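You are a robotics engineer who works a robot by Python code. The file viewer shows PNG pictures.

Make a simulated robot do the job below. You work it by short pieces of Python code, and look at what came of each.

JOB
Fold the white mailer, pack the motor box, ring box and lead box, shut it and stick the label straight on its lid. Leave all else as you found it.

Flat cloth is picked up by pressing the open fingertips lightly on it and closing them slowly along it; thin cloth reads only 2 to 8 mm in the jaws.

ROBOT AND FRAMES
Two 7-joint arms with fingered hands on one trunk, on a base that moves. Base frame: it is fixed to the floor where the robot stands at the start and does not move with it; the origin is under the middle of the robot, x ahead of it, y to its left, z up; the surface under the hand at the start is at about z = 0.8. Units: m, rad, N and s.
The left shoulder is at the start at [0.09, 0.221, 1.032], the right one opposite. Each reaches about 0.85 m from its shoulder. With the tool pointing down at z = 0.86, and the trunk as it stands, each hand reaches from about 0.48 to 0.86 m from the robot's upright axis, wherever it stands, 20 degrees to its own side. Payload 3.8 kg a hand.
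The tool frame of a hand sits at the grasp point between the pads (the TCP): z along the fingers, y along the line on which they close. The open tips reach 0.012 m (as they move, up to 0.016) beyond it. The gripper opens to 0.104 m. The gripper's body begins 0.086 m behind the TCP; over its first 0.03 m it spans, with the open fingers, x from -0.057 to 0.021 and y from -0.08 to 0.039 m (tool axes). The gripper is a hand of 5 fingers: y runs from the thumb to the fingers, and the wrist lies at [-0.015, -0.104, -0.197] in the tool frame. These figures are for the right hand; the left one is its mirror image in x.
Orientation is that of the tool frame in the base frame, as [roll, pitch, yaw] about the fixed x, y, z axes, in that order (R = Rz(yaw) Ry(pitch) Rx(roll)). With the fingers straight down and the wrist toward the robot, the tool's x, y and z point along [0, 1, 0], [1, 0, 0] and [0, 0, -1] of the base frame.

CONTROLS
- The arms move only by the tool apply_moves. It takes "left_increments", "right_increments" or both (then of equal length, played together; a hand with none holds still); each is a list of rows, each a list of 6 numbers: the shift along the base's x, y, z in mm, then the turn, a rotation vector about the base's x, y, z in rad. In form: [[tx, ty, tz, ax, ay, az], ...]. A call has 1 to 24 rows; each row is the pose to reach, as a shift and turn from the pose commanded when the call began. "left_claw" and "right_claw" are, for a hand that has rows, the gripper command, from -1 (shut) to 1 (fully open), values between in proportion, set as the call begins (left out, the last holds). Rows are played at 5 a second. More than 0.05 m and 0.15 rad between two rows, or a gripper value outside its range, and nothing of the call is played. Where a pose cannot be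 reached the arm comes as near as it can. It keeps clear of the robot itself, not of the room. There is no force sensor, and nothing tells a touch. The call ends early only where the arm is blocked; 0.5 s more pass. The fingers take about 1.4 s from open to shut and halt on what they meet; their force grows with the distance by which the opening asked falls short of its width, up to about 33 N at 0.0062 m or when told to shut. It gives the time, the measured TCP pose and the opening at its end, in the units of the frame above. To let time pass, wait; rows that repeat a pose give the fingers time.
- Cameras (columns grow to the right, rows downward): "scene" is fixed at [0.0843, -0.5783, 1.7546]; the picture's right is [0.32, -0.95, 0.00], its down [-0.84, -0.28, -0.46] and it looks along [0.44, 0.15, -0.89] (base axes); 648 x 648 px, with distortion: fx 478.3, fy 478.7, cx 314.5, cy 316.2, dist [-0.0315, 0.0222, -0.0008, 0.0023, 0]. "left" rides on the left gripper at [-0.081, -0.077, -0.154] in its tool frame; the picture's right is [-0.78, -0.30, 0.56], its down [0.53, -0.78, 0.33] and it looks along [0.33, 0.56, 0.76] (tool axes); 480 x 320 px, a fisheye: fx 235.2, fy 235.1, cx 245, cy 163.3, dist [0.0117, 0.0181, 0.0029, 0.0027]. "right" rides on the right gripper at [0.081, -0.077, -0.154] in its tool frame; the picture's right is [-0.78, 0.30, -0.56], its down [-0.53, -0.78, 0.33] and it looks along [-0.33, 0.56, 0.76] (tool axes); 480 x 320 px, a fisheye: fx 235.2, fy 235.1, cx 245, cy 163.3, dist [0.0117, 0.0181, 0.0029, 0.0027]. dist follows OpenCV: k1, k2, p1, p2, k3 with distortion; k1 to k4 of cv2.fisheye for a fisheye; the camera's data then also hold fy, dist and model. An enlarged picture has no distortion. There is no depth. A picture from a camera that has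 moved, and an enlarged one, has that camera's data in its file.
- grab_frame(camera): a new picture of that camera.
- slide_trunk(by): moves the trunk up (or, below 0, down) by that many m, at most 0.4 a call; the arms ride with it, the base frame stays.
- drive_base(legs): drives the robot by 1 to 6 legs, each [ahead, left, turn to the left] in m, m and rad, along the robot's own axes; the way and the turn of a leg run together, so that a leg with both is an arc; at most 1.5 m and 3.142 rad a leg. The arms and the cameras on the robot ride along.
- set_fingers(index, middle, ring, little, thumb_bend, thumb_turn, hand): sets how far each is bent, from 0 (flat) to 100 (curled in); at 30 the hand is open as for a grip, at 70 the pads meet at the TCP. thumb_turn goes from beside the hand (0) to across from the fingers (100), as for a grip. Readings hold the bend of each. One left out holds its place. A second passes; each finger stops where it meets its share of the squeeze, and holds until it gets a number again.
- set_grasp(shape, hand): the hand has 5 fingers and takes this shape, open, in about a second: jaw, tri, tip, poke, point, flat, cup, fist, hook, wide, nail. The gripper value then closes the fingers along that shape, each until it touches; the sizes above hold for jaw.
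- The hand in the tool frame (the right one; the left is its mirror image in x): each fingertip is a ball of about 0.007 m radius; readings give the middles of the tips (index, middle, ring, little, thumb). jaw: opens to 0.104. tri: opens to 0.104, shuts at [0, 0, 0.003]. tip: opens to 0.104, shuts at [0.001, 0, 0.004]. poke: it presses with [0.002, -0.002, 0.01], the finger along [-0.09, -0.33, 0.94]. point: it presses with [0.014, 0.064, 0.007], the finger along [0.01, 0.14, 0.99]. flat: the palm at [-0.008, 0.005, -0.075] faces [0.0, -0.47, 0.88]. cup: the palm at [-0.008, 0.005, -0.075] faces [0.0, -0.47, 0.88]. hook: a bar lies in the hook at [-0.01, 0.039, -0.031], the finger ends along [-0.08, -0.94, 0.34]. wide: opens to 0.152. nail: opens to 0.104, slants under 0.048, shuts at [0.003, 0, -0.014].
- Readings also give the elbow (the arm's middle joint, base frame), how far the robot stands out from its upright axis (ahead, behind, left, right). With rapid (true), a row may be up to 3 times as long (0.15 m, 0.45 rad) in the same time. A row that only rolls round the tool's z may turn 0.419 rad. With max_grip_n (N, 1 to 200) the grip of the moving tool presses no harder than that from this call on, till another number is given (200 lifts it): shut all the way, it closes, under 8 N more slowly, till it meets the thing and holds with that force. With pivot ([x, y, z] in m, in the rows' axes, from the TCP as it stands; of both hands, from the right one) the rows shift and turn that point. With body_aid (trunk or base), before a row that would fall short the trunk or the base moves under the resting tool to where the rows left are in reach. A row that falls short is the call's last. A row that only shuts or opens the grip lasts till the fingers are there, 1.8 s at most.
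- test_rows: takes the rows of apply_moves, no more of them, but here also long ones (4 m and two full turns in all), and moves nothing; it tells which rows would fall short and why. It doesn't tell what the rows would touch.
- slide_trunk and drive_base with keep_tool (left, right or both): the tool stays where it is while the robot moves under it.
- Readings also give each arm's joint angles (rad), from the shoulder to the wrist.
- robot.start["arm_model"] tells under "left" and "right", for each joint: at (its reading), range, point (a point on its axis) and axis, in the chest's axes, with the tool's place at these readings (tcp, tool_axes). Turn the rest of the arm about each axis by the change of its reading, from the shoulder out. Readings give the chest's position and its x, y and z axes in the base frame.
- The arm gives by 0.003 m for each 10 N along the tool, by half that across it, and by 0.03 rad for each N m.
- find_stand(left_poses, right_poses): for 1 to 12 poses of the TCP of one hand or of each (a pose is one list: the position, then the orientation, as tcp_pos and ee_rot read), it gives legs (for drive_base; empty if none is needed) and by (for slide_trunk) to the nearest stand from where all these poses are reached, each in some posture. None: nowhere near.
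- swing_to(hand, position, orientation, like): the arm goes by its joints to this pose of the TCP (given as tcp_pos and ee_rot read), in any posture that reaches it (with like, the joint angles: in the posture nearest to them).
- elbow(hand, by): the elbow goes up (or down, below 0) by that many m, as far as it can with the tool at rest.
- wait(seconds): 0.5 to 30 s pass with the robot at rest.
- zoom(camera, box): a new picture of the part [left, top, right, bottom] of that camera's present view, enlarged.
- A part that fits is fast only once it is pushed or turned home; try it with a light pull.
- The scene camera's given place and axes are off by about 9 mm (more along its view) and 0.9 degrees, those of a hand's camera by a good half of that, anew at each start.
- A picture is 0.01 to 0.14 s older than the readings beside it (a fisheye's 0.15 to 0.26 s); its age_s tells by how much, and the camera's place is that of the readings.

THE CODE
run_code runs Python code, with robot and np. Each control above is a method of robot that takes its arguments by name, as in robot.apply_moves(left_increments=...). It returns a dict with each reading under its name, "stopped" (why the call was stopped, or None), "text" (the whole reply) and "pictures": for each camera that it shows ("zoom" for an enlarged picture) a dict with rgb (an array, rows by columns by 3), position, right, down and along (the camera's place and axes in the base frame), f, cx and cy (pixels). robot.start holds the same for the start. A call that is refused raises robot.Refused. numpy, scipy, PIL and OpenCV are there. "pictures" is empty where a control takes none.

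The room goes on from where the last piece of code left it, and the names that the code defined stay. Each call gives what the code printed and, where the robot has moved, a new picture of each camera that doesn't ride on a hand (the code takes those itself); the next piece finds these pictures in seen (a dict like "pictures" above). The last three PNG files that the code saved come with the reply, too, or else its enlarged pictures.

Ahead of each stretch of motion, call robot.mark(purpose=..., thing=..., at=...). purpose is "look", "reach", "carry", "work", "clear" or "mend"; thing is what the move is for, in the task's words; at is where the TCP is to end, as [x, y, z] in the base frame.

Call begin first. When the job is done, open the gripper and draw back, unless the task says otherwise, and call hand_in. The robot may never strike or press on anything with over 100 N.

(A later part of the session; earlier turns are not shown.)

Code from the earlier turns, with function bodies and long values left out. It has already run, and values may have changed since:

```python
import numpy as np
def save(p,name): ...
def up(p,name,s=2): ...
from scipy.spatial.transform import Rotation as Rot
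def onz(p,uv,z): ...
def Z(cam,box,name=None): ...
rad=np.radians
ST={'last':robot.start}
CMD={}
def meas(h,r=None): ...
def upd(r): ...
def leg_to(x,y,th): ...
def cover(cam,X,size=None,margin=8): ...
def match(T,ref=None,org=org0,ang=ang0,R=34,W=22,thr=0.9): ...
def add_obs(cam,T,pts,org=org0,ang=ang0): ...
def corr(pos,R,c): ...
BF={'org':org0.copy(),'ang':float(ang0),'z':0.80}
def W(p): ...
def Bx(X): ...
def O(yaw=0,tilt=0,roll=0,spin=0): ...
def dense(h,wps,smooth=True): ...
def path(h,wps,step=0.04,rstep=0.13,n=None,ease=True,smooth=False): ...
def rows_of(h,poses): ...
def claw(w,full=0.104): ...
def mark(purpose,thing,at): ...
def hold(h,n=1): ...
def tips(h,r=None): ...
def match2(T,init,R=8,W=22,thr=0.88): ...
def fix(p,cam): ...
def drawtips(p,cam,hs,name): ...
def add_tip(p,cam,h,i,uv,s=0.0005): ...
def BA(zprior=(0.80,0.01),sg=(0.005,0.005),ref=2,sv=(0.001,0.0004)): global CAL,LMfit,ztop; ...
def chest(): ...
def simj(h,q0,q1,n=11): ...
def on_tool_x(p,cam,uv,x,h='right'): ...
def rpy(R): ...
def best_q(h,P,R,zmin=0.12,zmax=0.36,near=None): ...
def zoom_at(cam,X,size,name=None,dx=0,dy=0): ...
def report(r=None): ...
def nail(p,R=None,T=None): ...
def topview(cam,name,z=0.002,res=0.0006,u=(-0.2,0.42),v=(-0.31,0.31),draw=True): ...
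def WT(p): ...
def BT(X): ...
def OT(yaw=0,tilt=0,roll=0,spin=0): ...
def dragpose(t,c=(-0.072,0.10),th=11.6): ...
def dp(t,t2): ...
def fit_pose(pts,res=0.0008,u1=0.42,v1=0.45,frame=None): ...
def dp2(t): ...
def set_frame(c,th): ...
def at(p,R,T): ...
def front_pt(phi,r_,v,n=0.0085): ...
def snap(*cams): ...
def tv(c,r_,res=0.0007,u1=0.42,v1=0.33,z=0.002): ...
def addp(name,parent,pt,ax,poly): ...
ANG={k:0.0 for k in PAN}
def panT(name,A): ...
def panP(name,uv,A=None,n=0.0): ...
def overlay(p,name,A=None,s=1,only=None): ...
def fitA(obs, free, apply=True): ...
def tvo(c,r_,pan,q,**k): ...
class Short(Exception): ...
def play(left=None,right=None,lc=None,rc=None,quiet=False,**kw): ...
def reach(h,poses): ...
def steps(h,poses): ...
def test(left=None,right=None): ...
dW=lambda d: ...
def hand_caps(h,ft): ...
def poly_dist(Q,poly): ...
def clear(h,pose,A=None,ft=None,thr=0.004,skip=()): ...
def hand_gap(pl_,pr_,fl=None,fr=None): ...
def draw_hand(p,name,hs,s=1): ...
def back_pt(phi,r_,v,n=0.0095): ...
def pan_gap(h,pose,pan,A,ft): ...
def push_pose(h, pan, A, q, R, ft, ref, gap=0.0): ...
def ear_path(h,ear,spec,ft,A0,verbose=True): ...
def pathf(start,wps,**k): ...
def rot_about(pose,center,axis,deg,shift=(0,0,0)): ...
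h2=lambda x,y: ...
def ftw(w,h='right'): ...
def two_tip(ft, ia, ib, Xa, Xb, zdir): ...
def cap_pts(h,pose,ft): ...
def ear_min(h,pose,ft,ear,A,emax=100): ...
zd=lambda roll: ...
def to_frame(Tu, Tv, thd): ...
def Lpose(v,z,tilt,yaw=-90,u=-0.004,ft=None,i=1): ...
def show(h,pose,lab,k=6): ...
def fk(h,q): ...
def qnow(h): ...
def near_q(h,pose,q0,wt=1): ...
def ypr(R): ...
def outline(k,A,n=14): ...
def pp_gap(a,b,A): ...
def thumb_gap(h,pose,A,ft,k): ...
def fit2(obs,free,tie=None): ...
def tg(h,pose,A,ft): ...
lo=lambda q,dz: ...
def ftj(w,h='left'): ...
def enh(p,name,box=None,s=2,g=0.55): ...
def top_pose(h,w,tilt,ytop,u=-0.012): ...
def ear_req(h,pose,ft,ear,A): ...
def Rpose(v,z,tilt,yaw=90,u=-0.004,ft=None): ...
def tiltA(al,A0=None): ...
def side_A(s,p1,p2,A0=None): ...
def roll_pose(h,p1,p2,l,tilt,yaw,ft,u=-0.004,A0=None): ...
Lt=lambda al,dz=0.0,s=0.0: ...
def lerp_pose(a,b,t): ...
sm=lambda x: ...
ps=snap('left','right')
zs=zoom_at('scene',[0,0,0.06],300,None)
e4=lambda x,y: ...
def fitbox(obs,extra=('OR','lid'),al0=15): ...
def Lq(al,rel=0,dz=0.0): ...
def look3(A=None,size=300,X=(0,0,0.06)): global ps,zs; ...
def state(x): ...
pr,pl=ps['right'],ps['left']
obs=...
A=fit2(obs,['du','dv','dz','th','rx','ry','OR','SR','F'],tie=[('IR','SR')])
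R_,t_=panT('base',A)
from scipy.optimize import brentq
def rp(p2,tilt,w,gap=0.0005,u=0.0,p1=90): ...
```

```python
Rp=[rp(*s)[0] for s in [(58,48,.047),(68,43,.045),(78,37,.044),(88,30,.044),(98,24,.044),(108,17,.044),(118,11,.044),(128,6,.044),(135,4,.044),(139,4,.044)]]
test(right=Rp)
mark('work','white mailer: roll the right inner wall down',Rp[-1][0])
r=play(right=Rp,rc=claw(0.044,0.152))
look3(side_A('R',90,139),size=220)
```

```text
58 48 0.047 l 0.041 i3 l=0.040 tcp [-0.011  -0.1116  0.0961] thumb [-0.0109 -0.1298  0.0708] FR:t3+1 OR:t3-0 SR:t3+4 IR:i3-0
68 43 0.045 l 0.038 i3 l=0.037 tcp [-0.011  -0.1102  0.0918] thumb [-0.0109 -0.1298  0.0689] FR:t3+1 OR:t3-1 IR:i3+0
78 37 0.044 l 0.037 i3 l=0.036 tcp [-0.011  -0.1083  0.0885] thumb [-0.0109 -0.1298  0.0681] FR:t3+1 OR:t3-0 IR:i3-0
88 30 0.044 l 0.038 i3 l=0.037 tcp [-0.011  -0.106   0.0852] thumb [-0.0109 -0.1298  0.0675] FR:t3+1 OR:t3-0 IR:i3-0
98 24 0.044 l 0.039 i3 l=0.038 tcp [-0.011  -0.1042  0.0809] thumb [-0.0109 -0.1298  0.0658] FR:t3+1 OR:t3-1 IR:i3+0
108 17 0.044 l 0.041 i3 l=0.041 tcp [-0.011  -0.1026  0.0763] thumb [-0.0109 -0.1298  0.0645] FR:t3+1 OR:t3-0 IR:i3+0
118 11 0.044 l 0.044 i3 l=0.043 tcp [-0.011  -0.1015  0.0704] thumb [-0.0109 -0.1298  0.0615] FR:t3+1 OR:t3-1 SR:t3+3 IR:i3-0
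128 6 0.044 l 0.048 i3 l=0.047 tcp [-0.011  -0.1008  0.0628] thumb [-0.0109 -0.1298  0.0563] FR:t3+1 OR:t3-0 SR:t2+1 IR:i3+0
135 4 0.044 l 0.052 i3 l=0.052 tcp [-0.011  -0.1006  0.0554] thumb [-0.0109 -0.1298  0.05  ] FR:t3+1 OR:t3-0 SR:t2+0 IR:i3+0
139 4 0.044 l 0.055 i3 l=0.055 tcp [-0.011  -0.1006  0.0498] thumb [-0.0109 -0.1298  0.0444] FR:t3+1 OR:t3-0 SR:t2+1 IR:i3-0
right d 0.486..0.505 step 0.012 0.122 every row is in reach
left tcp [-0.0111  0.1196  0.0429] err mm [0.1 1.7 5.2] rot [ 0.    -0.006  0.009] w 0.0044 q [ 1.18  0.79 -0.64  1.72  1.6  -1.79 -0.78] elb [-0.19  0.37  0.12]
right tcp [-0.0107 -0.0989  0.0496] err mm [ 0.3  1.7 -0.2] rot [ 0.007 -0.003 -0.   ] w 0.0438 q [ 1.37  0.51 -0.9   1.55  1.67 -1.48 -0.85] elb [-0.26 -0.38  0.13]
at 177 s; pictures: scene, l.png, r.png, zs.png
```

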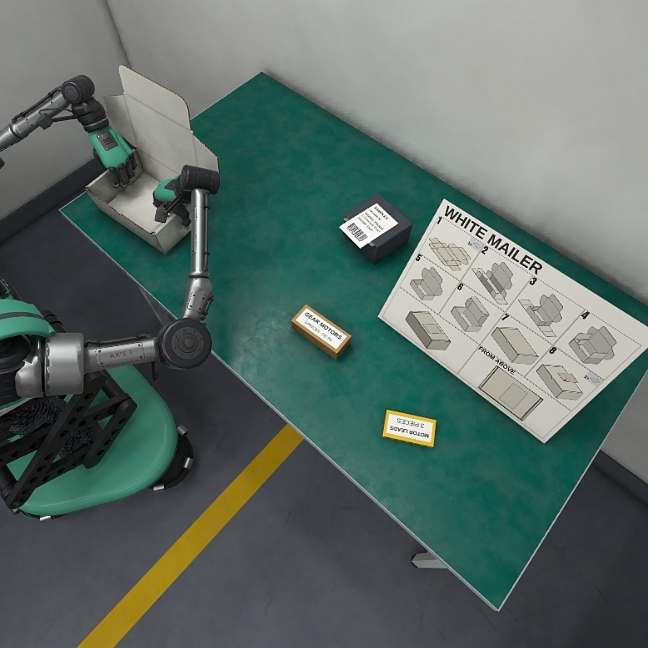

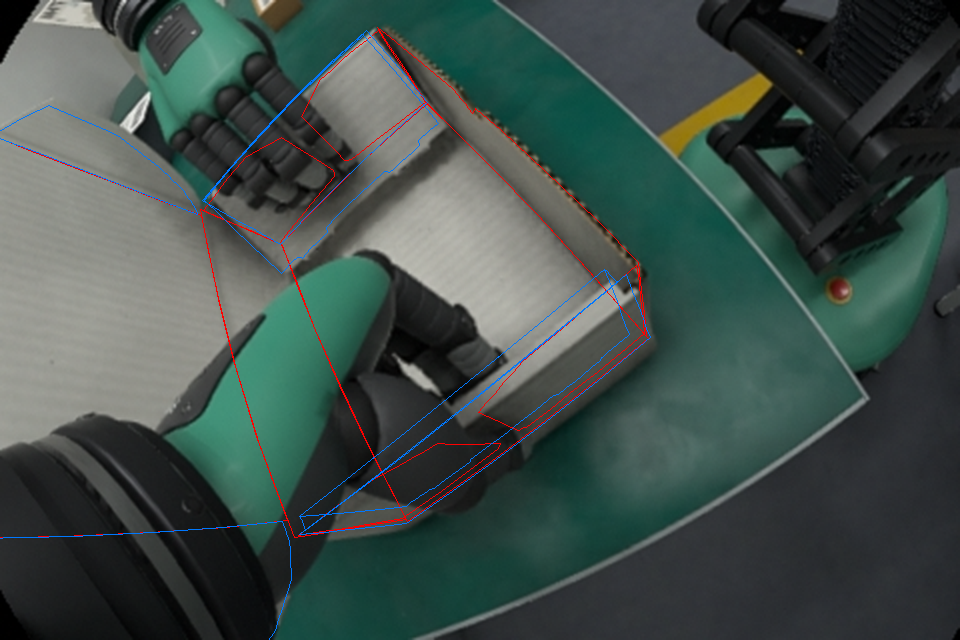

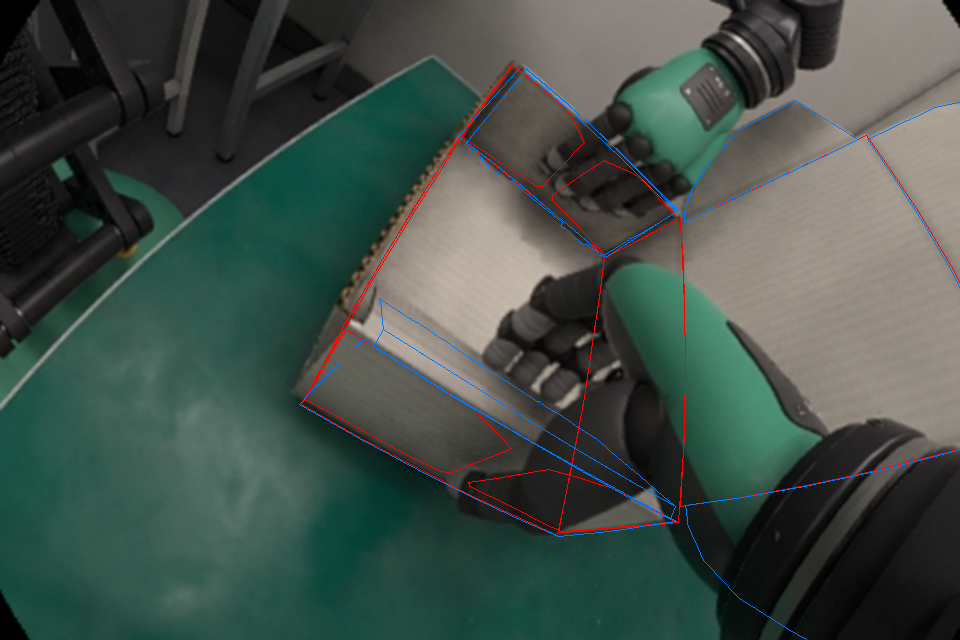

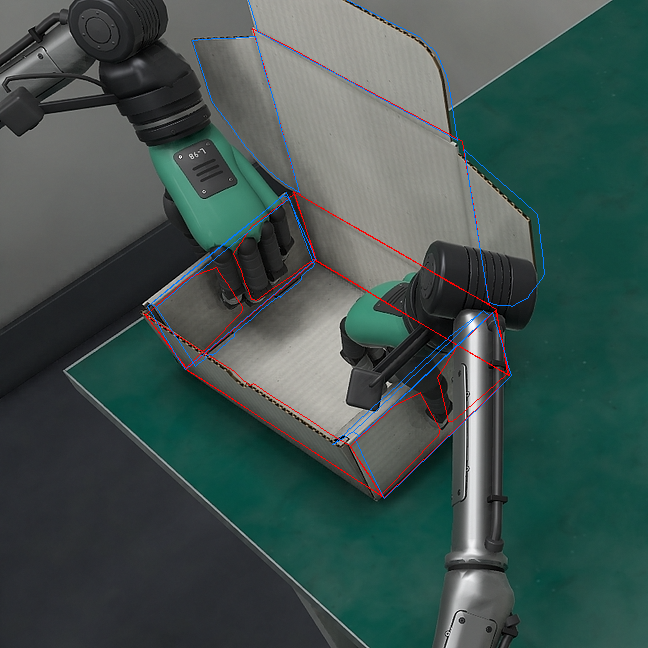

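```python
set_frame((-0.0015,0.003),0.0)
end=(W([-0.0095,-0.1185,0.047]),O(90,6))
Rp=[lerp_pose(CMD['right'],end,t) for t in (0.55,0.9,1,1,1,1)]
mark('work','white mailer: press the right inner wall out against the ears',end[0])
r=play(right=Rp,rc=-1)
print(tips('right').round(4), r['right_bend'])
ANG.update(OR=90.5,SR=80,IR=99)
ps=snap('left','right'); z1=zoom_at('left',[0,-0.115,0.02],130,'z1.png')
```

```text
frame in T [-0.0272  0.102   0.0007] 9.700000000000001
left tcp [-0.009   0.1159  0.0435] err mm [0.7 1.  5.8] rot [-0.002 -0.006  0.009] w 0.0037 q [ 1.18  0.78 -0.64  1.72  1.6  -1.79 -0.78] elb [-0.19  0.37  0.12]
right tcp [-0.0099 -0.1185  0.0472] err mm [-0.4  0.   0.2] rot [-0.002 -0.004  0.005] w 0.0254 q [ 1.34  0.54 -0.87  1.54  1.7  -1.48 -0.9 ] elb [-0.27 -0.39  0.13]
[[-0.0166 -0.087   0.046 ]
 [ 0.0009 -0.0878  0.0457]
 [ 0.0177 -0.0898  0.0494]
 [ 0.0332 -0.0974  0.0615]
 [-0.0093 -0.128   0.0431]] [51.0, 52.0, 54.0, 59.0, 69.0, 100.0]
at 180 s; pictures: scene, l.png, r.png, z1.png
```

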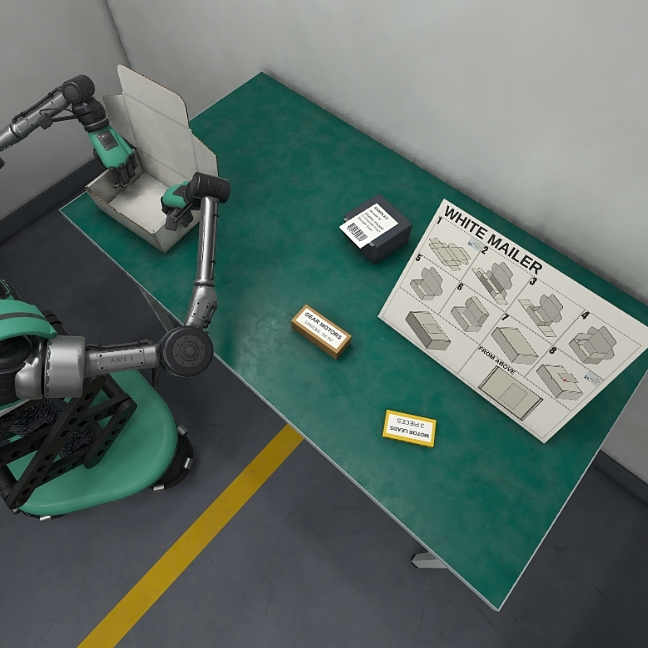

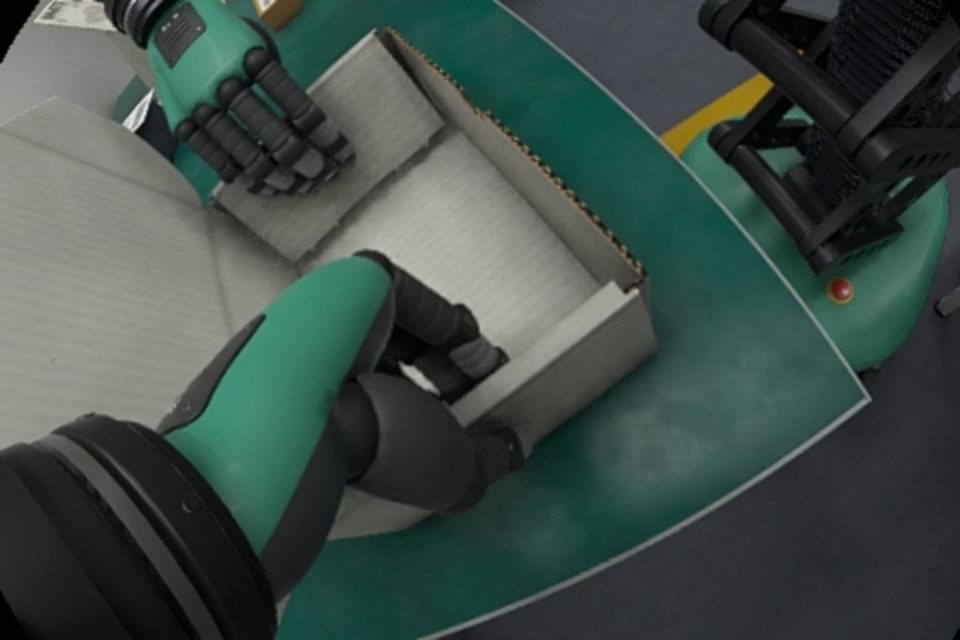

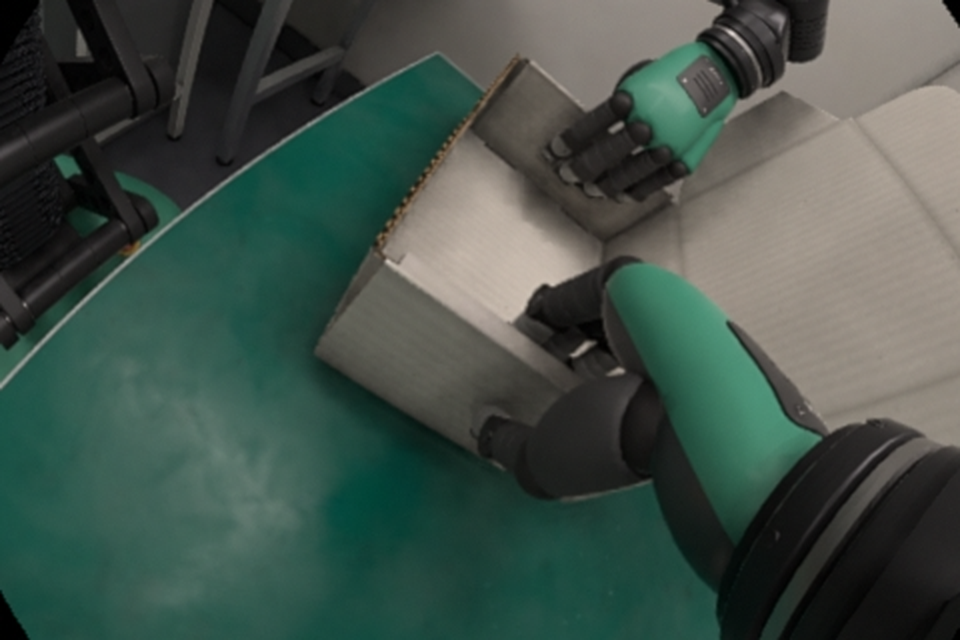

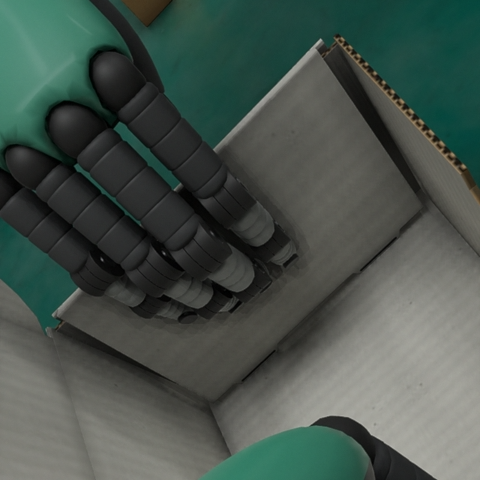

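```python
r=robot.grab_frame(camera='left'); upd(r) if 'right_fingertips' in r else print(list(r.keys()))
print(tips('right').round(4), ST['last']['right_bend'], ST['last'].get('right_opening'))
ps=snap('left','right'); z1=zoom_at('left',[0,-0.115,0.02],130,'z1.png')
```

```text
['stopped', 'text', 'taken', 'pictures']
[[-0.0166 -0.087   0.046 ]
 [ 0.0009 -0.0878  0.0457]
 [ 0.0177 -0.0898  0.0494]
 [ 0.0332 -0.0974  0.0615]
 [-0.0093 -0.128   0.0431]] [51.0, 52.0, 54.0, 59.0, 69.0, 100.0] None
at 180 s; pictures: l.png, r.png, z1.png
```

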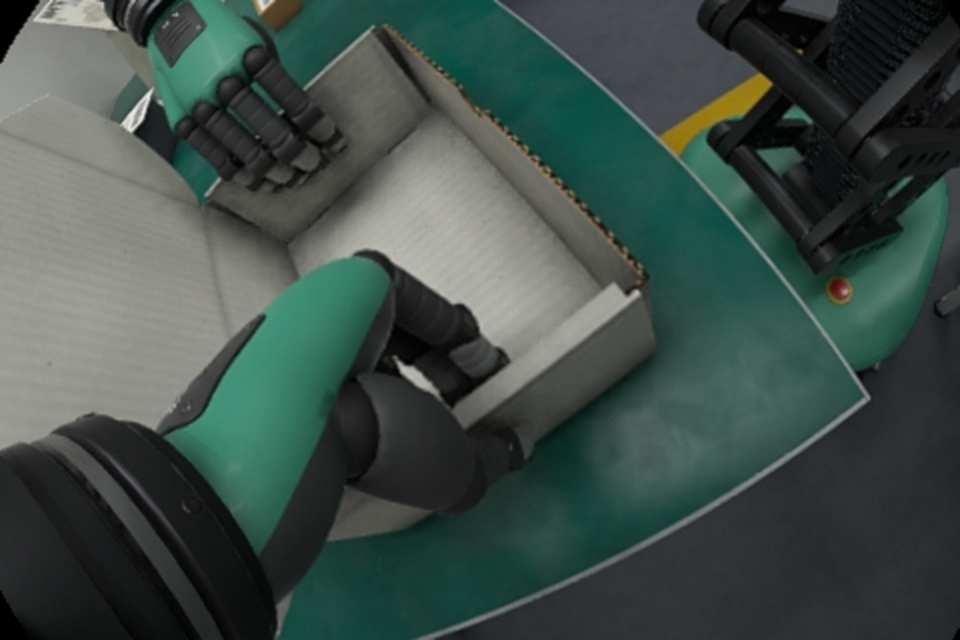

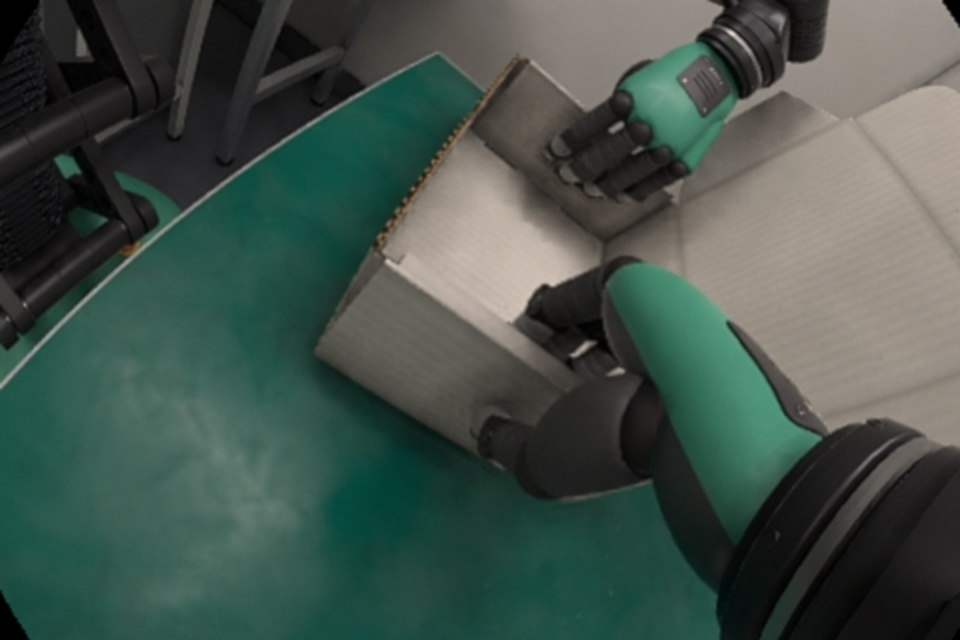

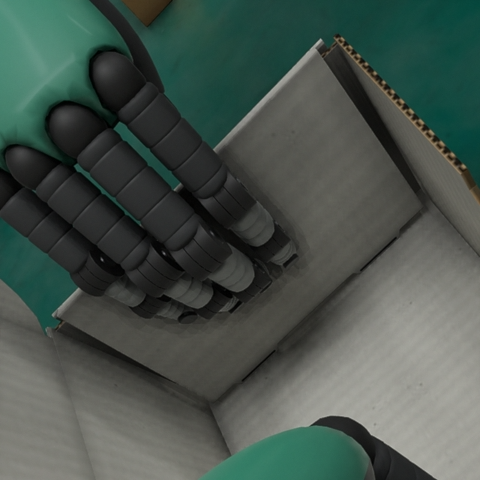

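```python
r=upd(robot.wait(seconds=0.5)); report(r); print(tips('right').round(4), r['right_bend'])
z1=zoom_at('left',[-0.042,-0.113,0.004],54,None); z2=zoom_at('left',[0.042,-0.113,0.004],54,None); z3=zoom_at('right',[-0.042,0.113,0.004],54,None)
enh(z1,'z1.png',None,1,0.7); enh(z2,'z2.png',None,1,0.7); enh(z3,'z3.png',None,1,0.7)
```

```text
left tcp [-0.008   0.1173  0.0435] err mm [1.6 2.4 5.8] rot [ 0.003 -0.007  0.011] w 0.0037 q [ 1.18  0.79 -0.63  1.72  1.6  -1.79 -0.78] elb [-0.19  0.37  0.12]
right tcp [-0.0085 -0.1242  0.0451] err mm [ 1.  -5.7 -1.9] rot [-0.005  0.    -0.   ] w 0.0161 q [ 1.34  0.55 -0.87  1.54  1.7  -1.48 -0.9 ] elb [-0.27 -0.4   0.13]
[[-0.0133 -0.1059  0.0434]
 [ 0.0015 -0.1065  0.045 ]
 [ 0.0185 -0.1064  0.0473]
 [ 0.0334 -0.1062  0.0585]
 [-0.01   -0.1247  0.0446]] [63.0, 63.0, 62.0, 62.0, 73.0, 100.0]
at 180 s; pictures: scene, z1.png, z2.png, z3.png
```

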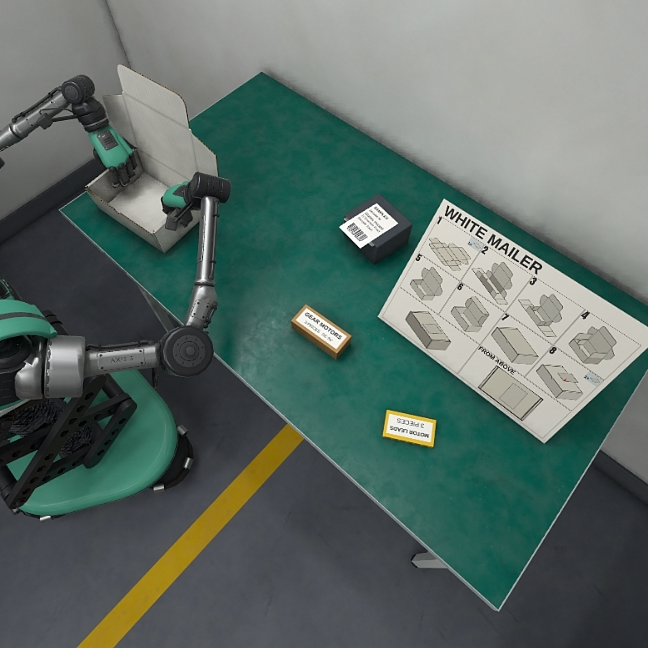

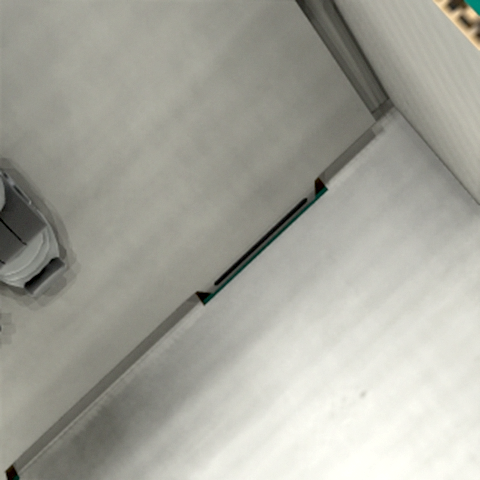

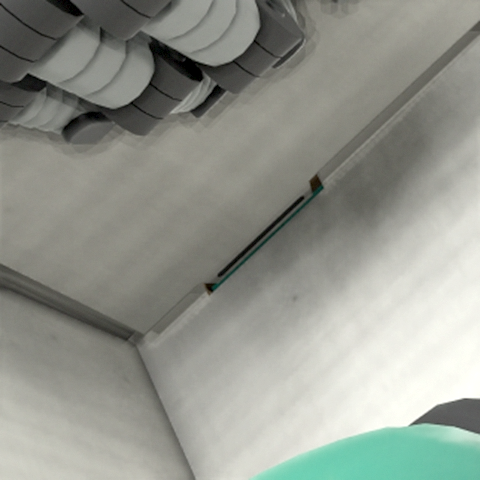

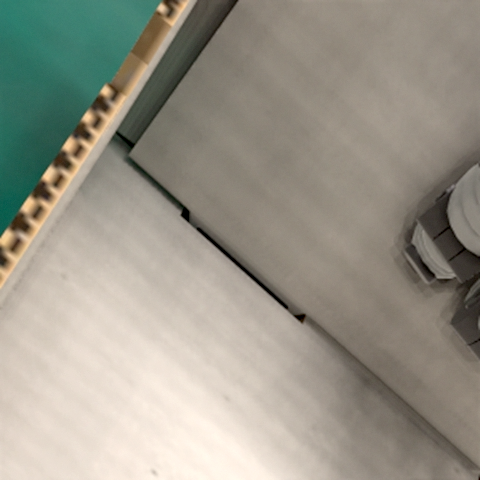

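```python
th_=np.array([-0.01,-0.1247,0.0446])
base=(W([-0.009,-0.1225,0.0455]),CMD['right'][1])
Rp=[rot_about(base,th_,[1,0,0],-10*t,shift=(0,0,-0.005*t)) for t in (0.33,0.67,1,1)]
print([Bx(p[0]).round(4) for p in Rp], np.degrees(Rot.from_matrix(O(90,-4).T@Rp[-1][1]).as_rotvec()))
mark('work','white mailer: press the right tabs into their slots',Rp[-1][0])
r=play(right=Rp); print(tips('right').round(4), r['right_bend'])
def tabs_R():
    z1=zoom_at('left',[-0.042,-0.113,0.004],54,None); z2=zoom_at('left',[0.042,-0.113,0.004],54,None)
    enh(z1,'z1.png',None,1,0.7); enh(z2,'z2.png',None,1,0.7)
ps=snap('left'); tabs_R()
```

```text
[array([-0.009 , -0.1225,  0.0437]), array([-0.009 , -0.1224,  0.0419]), array([-0.009 , -0.1224,  0.0401]), array([-0.009 , -0.1224,  0.0401])] [-0. -0. -0.]
left tcp [-0.0083  0.1171  0.0434] err mm [1.4 2.2 5.7] rot [ 0.001 -0.007  0.009] w 0.0037 q [ 1.18  0.79 -0.64  1.72  1.6  -1.79 -0.78] elb [-0.19  0.37  0.12]
right tcp [-0.0092 -0.1241  0.0439] err mm [-0.2 -1.8  3.8] rot [ 0.008 -0.004  0.002] w 0.016 q [ 1.41  0.51 -0.94  1.54  1.6  -1.55 -0.83] elb [-0.26 -0.39  0.14]
[[-0.0147 -0.1057  0.04  ]
 [ 0.0013 -0.1054  0.0412]
 [ 0.019  -0.1065  0.0441]
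 [ 0.0329 -0.1019  0.0544]
 [-0.0107 -0.1247  0.0435]] [63.0, 62.0, 63.0, 62.0, 74.0, 100.0]
at 182 s; pictures: scene, l.png, z1.png, z2.png
```

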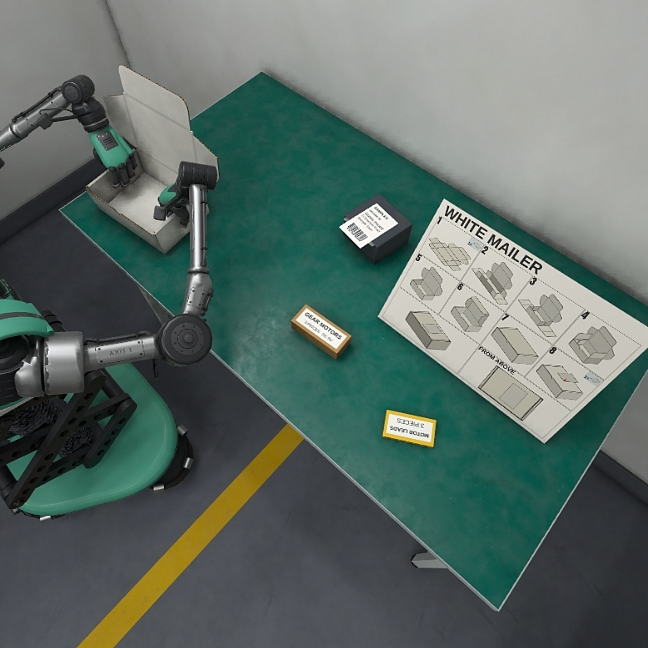

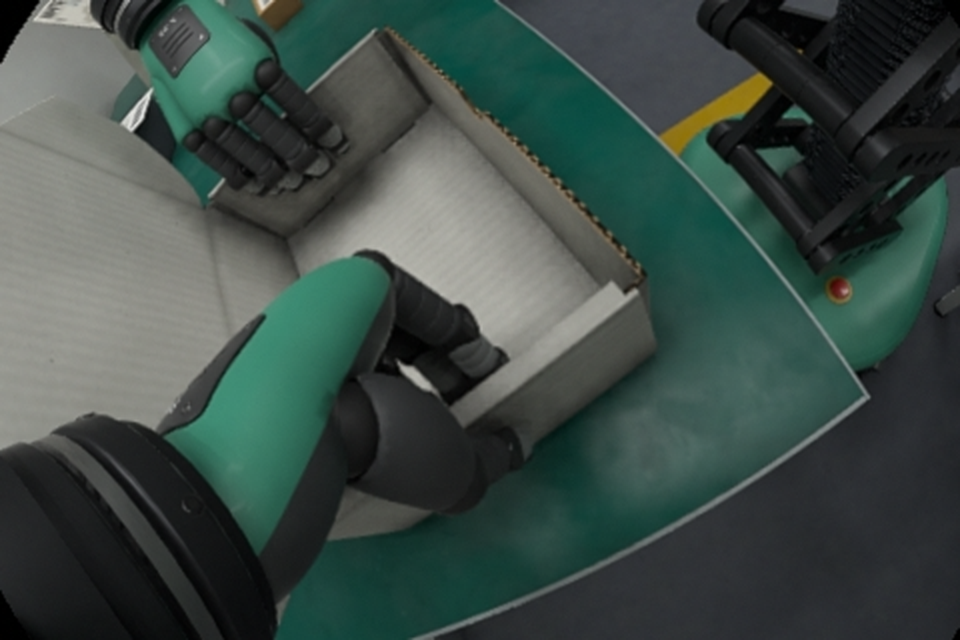

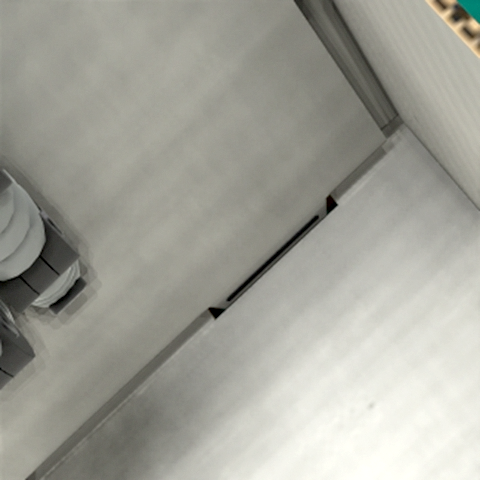

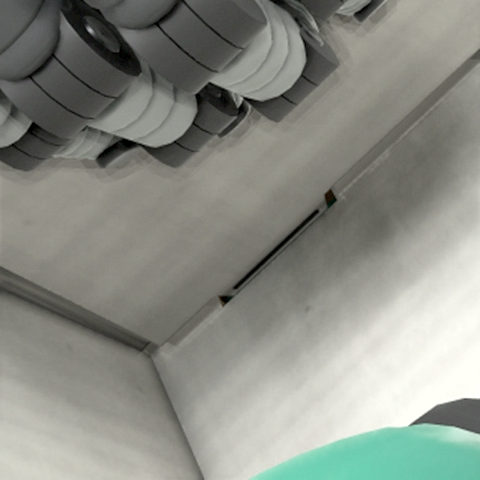

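```python
end=(W([-0.009,-0.116,0.066]),O(90,4))
Rp=[lerp_pose(CMD['right'],end,t) for t in (0.08,0.2,0.55,1)]
mark('work','white mailer: go up to press the right wall top',end[0])
r=play(right=Rp,rc=claw(0.056,0.152)); print(tips('right').round(4), r['right_bend'])
ps=snap('left','right'); tabs_R(); up(ps['right'],'r.png')
```

```text
left tcp [-0.0082  0.1171  0.0435] err mm [1.5 2.1 5.8] rot [ 0.001 -0.007  0.011] w 0.0036 q [ 1.18  0.79 -0.63  1.72  1.6  -1.79 -0.78] elb [-0.19  0.37  0.12]
right tcp [-0.0073 -0.1164  0.0651] err mm [ 1.7 -0.4 -0.9] rot [0.002 0.003 0.003] w 0.0593 q [ 1.39  0.52 -0.87  1.53  1.69 -1.52 -0.86] elb [-0.26 -0.39  0.14]
[[-0.0136 -0.0785  0.0637]
 [ 0.0033 -0.0781  0.0633]
 [ 0.0206 -0.0804  0.0681]
 [ 0.0353 -0.0806  0.0801]
 [-0.0082 -0.1527  0.0595]] [46.0, 47.0, 48.0, 49.0, 49.0, 100.0]
at 183 s; pictures: scene, z1.png, z2.png, r.png
```

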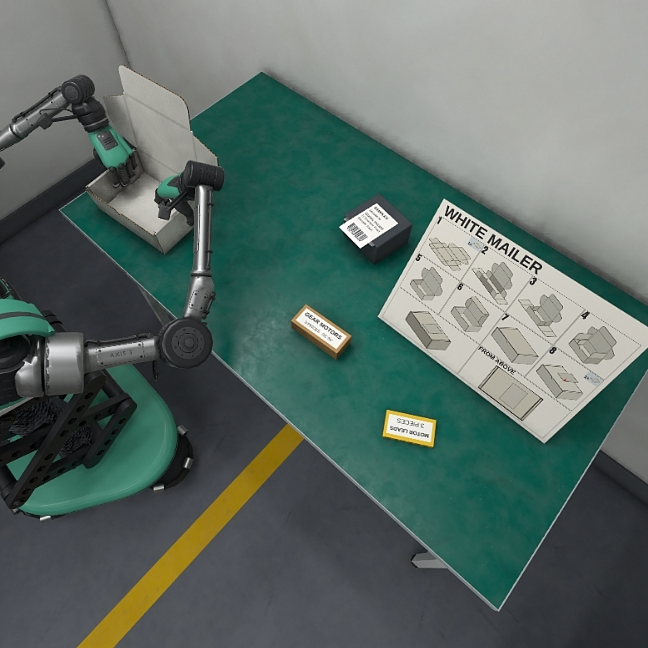

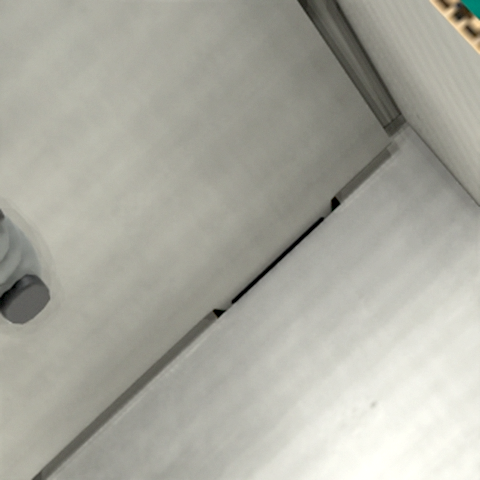

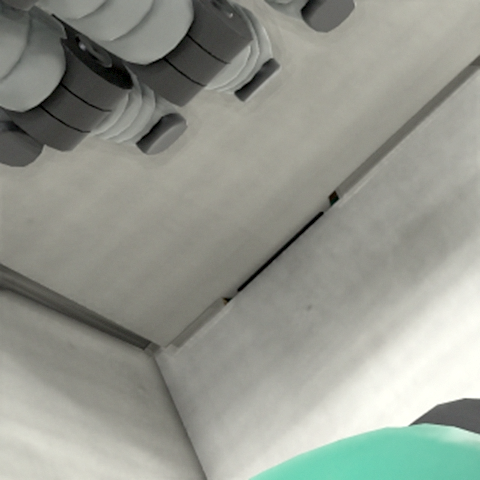

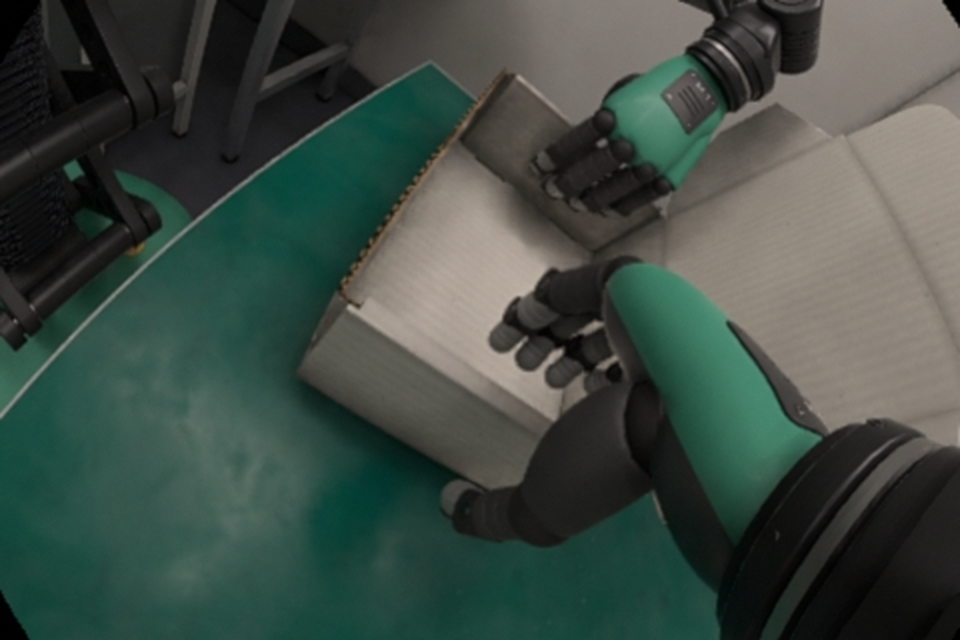

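```python
pr,pl=ps['right'],ps['left']
for uv in [(347,305),(368,298),(520,418),(535,405)]: print(uv,Bx(onz(pr,[h2(*uv)],BF['z']+0.083)[0]).round(4))
print(Bx(onz(pr,[h2(298,376)],BF['z']+0.001)[0]).round(4))
zs=zoom_at('scene',[0,0,0.06],220,None)
ANG.update(OR=90.5,SR=80,IR=99.5)
overlay(pr,'r.png',s=2); overlay(pl,'l.png',s=2)
z=zoom_at('right',[-0.04,-0.118,0.08],110,None); overlay(z,'z1.png',s=1)
```

```text
(347, 305) [-0.0854 -0.1232  0.083 ]
(368, 298) [-0.0802 -0.1159  0.083 ]
(520, 418) [-0.0067 -0.1242  0.083 ]
(535, 405) [-0.0013 -0.1151  0.083 ]
[-0.0827 -0.1214  0.001 ]
at 183 s; pictures: r.png, l.png, z1.png
```

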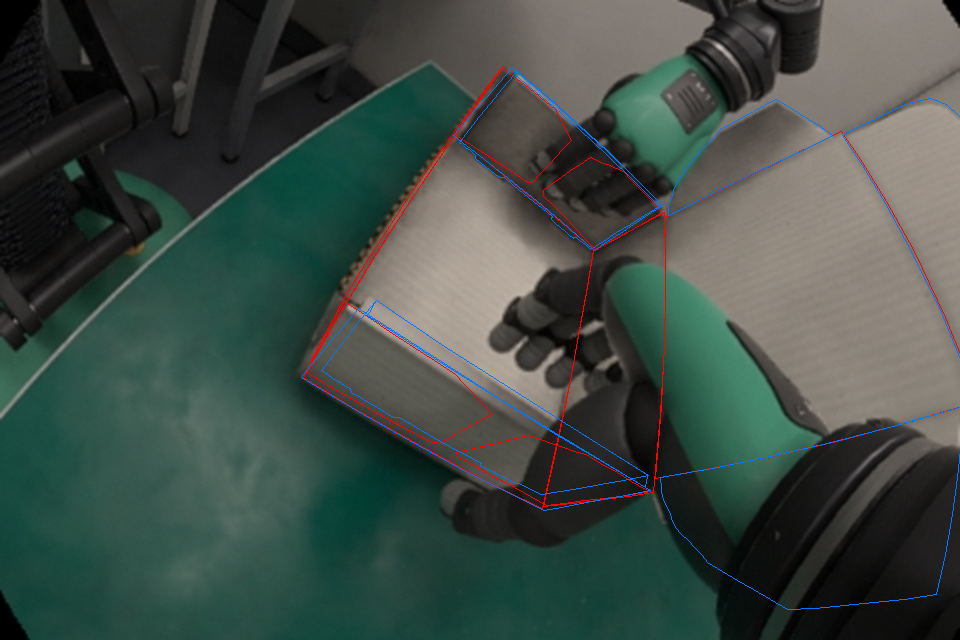

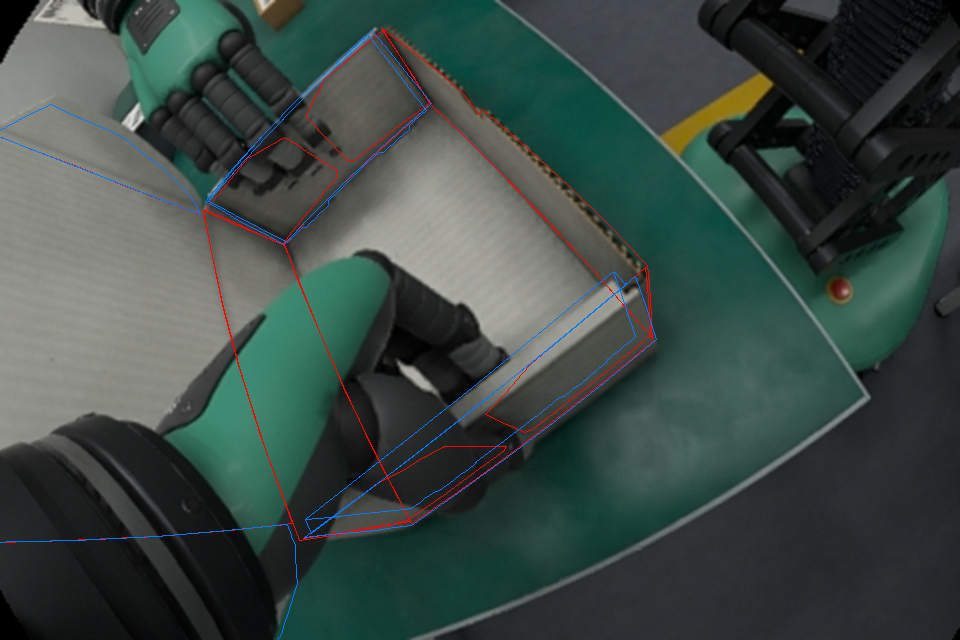

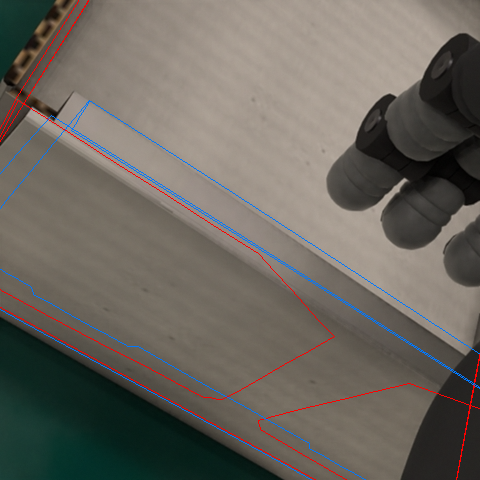

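```python
ft=np.array(ST['last']['right_fingertips']); mid=(ft[0]+ft[1])/2
def Rtip(u,v,z,tilt=16,yaw=90): return at([u,v,z],O(yaw,tilt),mid)
wps=[Rtip(-0.003,-0.088,0.092,9),Rtip(-0.002,-0.104,0.101,14),Rtip(-0.002,-0.1185,0.099,16)]
Rp=path('right',wps,step=0.022,smooth=True)+[Rtip(-0.002,-0.1185,z) for z in (0.092,0.086,0.081,0.080)]
for p in Rp: print(Bx(p[0]+p[1]@mid).round(3),clear('right',p,ANG,ft,0.004))
test(right=Rp)
mark('work','white mailer: press the right wall top down',Rp[-1][0])
r=play(right=Rp); print(tips('right').round(4), r['right_bend'])
ps=snap('left','right'); tabs_R(); up(ps['right'],'r.png')
```

```text
[-0.005 -0.081  0.081] 
[-0.003 -0.09   0.094] 
[-0.002 -0.105  0.101] 
[-0.002 -0.118  0.099] 
[-0.002 -0.119  0.092] OR:m3+2 SR:m3+2 IR:m3+2
[-0.002 -0.119  0.086] OR:m3-4 SR:m3-4 IR:m3-3
[-0.002 -0.119  0.081] BR:r3+3 OR:i3-7 SR:m3-9 IR:m3-6
[-0.002 -0.119  0.08 ] FR:i3+3 BR:r3+2 OR:i3-7 SR:m3-8 IR:m3-6
right d 0.490..0.499 step 0.016 0.078 every row is in reach
left tcp [-0.0084  0.117   0.0434] err mm [1.3 2.1 5.7] rot [ 0.001 -0.008  0.01 ] w 0.0036 q [ 1.18  0.79 -0.64  1.71  1.6  -1.79 -0.78] elb [-0.19  0.37  0.12]
right tcp [-0.0041 -0.1578  0.0824] err mm [ 0.2 -1.7  8.7] rot [ 0.023 -0.006  0.003] w 0.0584 q [ 1.29  0.6  -0.73  1.47  1.88 -1.51 -1.03] elb [-0.28 -0.41  0.13]
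[[-0.0107 -0.1213  0.0894]
 [ 0.0068 -0.1229  0.089 ]
 [ 0.0237 -0.1234  0.0938]
 [ 0.0384 -0.1264  0.1056]
 [-0.0041 -0.1908  0.0692]] [47.0, 48.0, 48.0, 49.0, 48.0, 100.0]
at 185 s; pictures: scene, z1.png, z2.png, r.png
```

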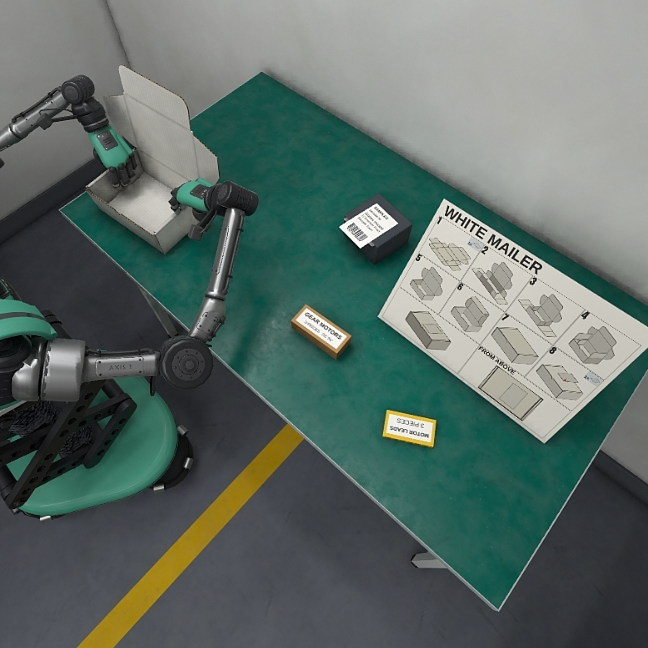

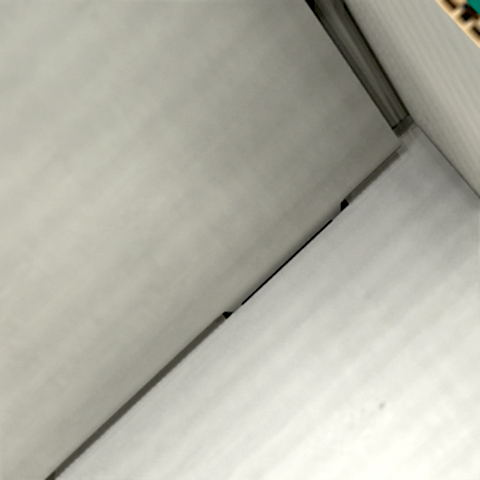

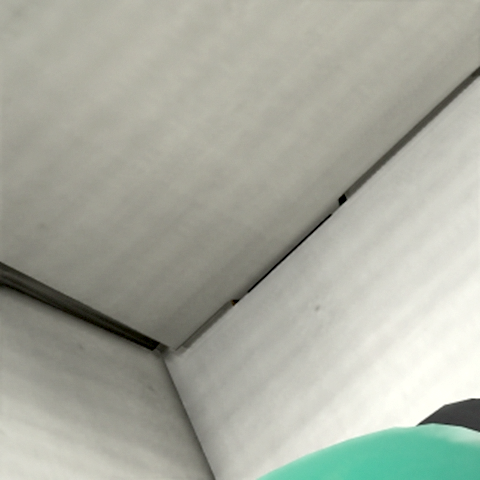

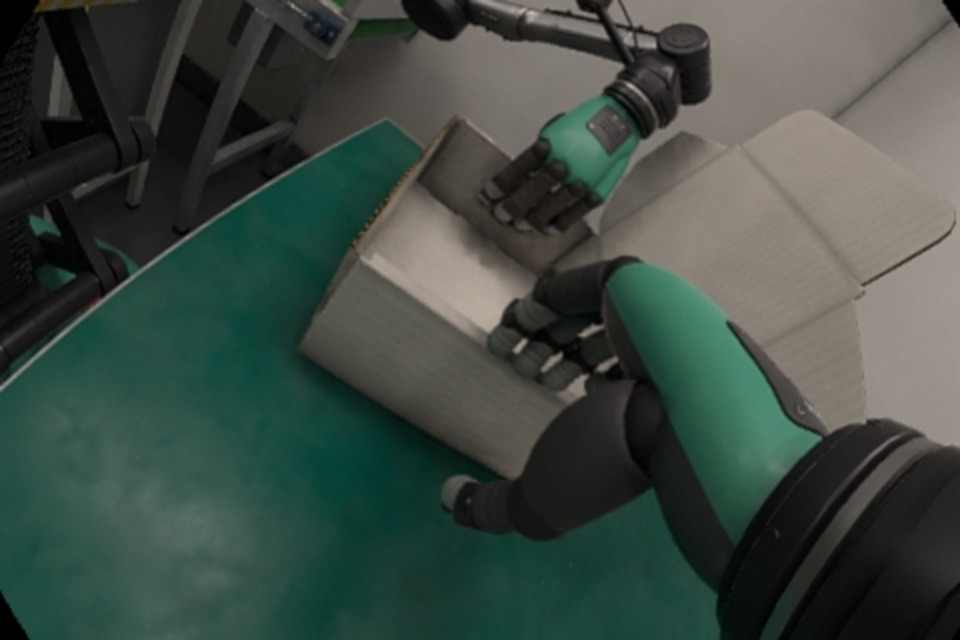

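```python
zm=fix(Z('scene',[268,276,376,384],'zm.png'),'scene'); zl=fix(Z('scene',[356,374,464,482],'zl.png'),'scene'); zd=fix(Z('scene',[320,176,428,284],'zd.png'),'scene')
print(ST['last']['text'][-900:])
```

```text
, [-0.0004, -0.0118, 0.0018]]
left_joint angles: [1.175, 0.787, -0.635, 1.714, 1.6, -1.787, -0.78]
left_elbow: [0.6542, 0.4898, 0.9207]
right_tcp_pos: [0.6779, -0.0742, 0.8813]
right_ee_rot: [2.839, 0.006, 2.844]
right_gripper_width: 0.0584
right_shape: wide
right_bend: [47.0, 48.0, 48.0, 49.0, 48.0, 100.0]
right_fingertips: [[0.0065, 0.037, 0.0041], [-0.011, 0.0353, 0.0041], [-0.028, 0.0361, -0.0005], [-0.0427, 0.0367, -0.0126], [0.0002, -0.0354, 0.0027]]
right_joint angles: [1.293, 0.599, -0.728, 1.466, 1.876, -1.513, -1.028]
right_elbow: [0.3397, -0.2331, 0.9246]
right joints allow a turn about the tool's z of: [4.189, -1.92]
trunk travel left (down, up): [-0.13, 0.327]
robot x, y, heading: [0.2242, 0.2414, -0.466]
stands out: [0.643, 0.39, 0.495, 0.449]
chest position: [0.268, 0.2186, 1.0496]
chest axes: [[0.8587, -0.4343, -0.2722], [0.4513, 0.8923, 0.0002], [0.2428, -0.123, 0.9622]]
at 185 s; pictures: zm.png, zl.png, zd.png
```

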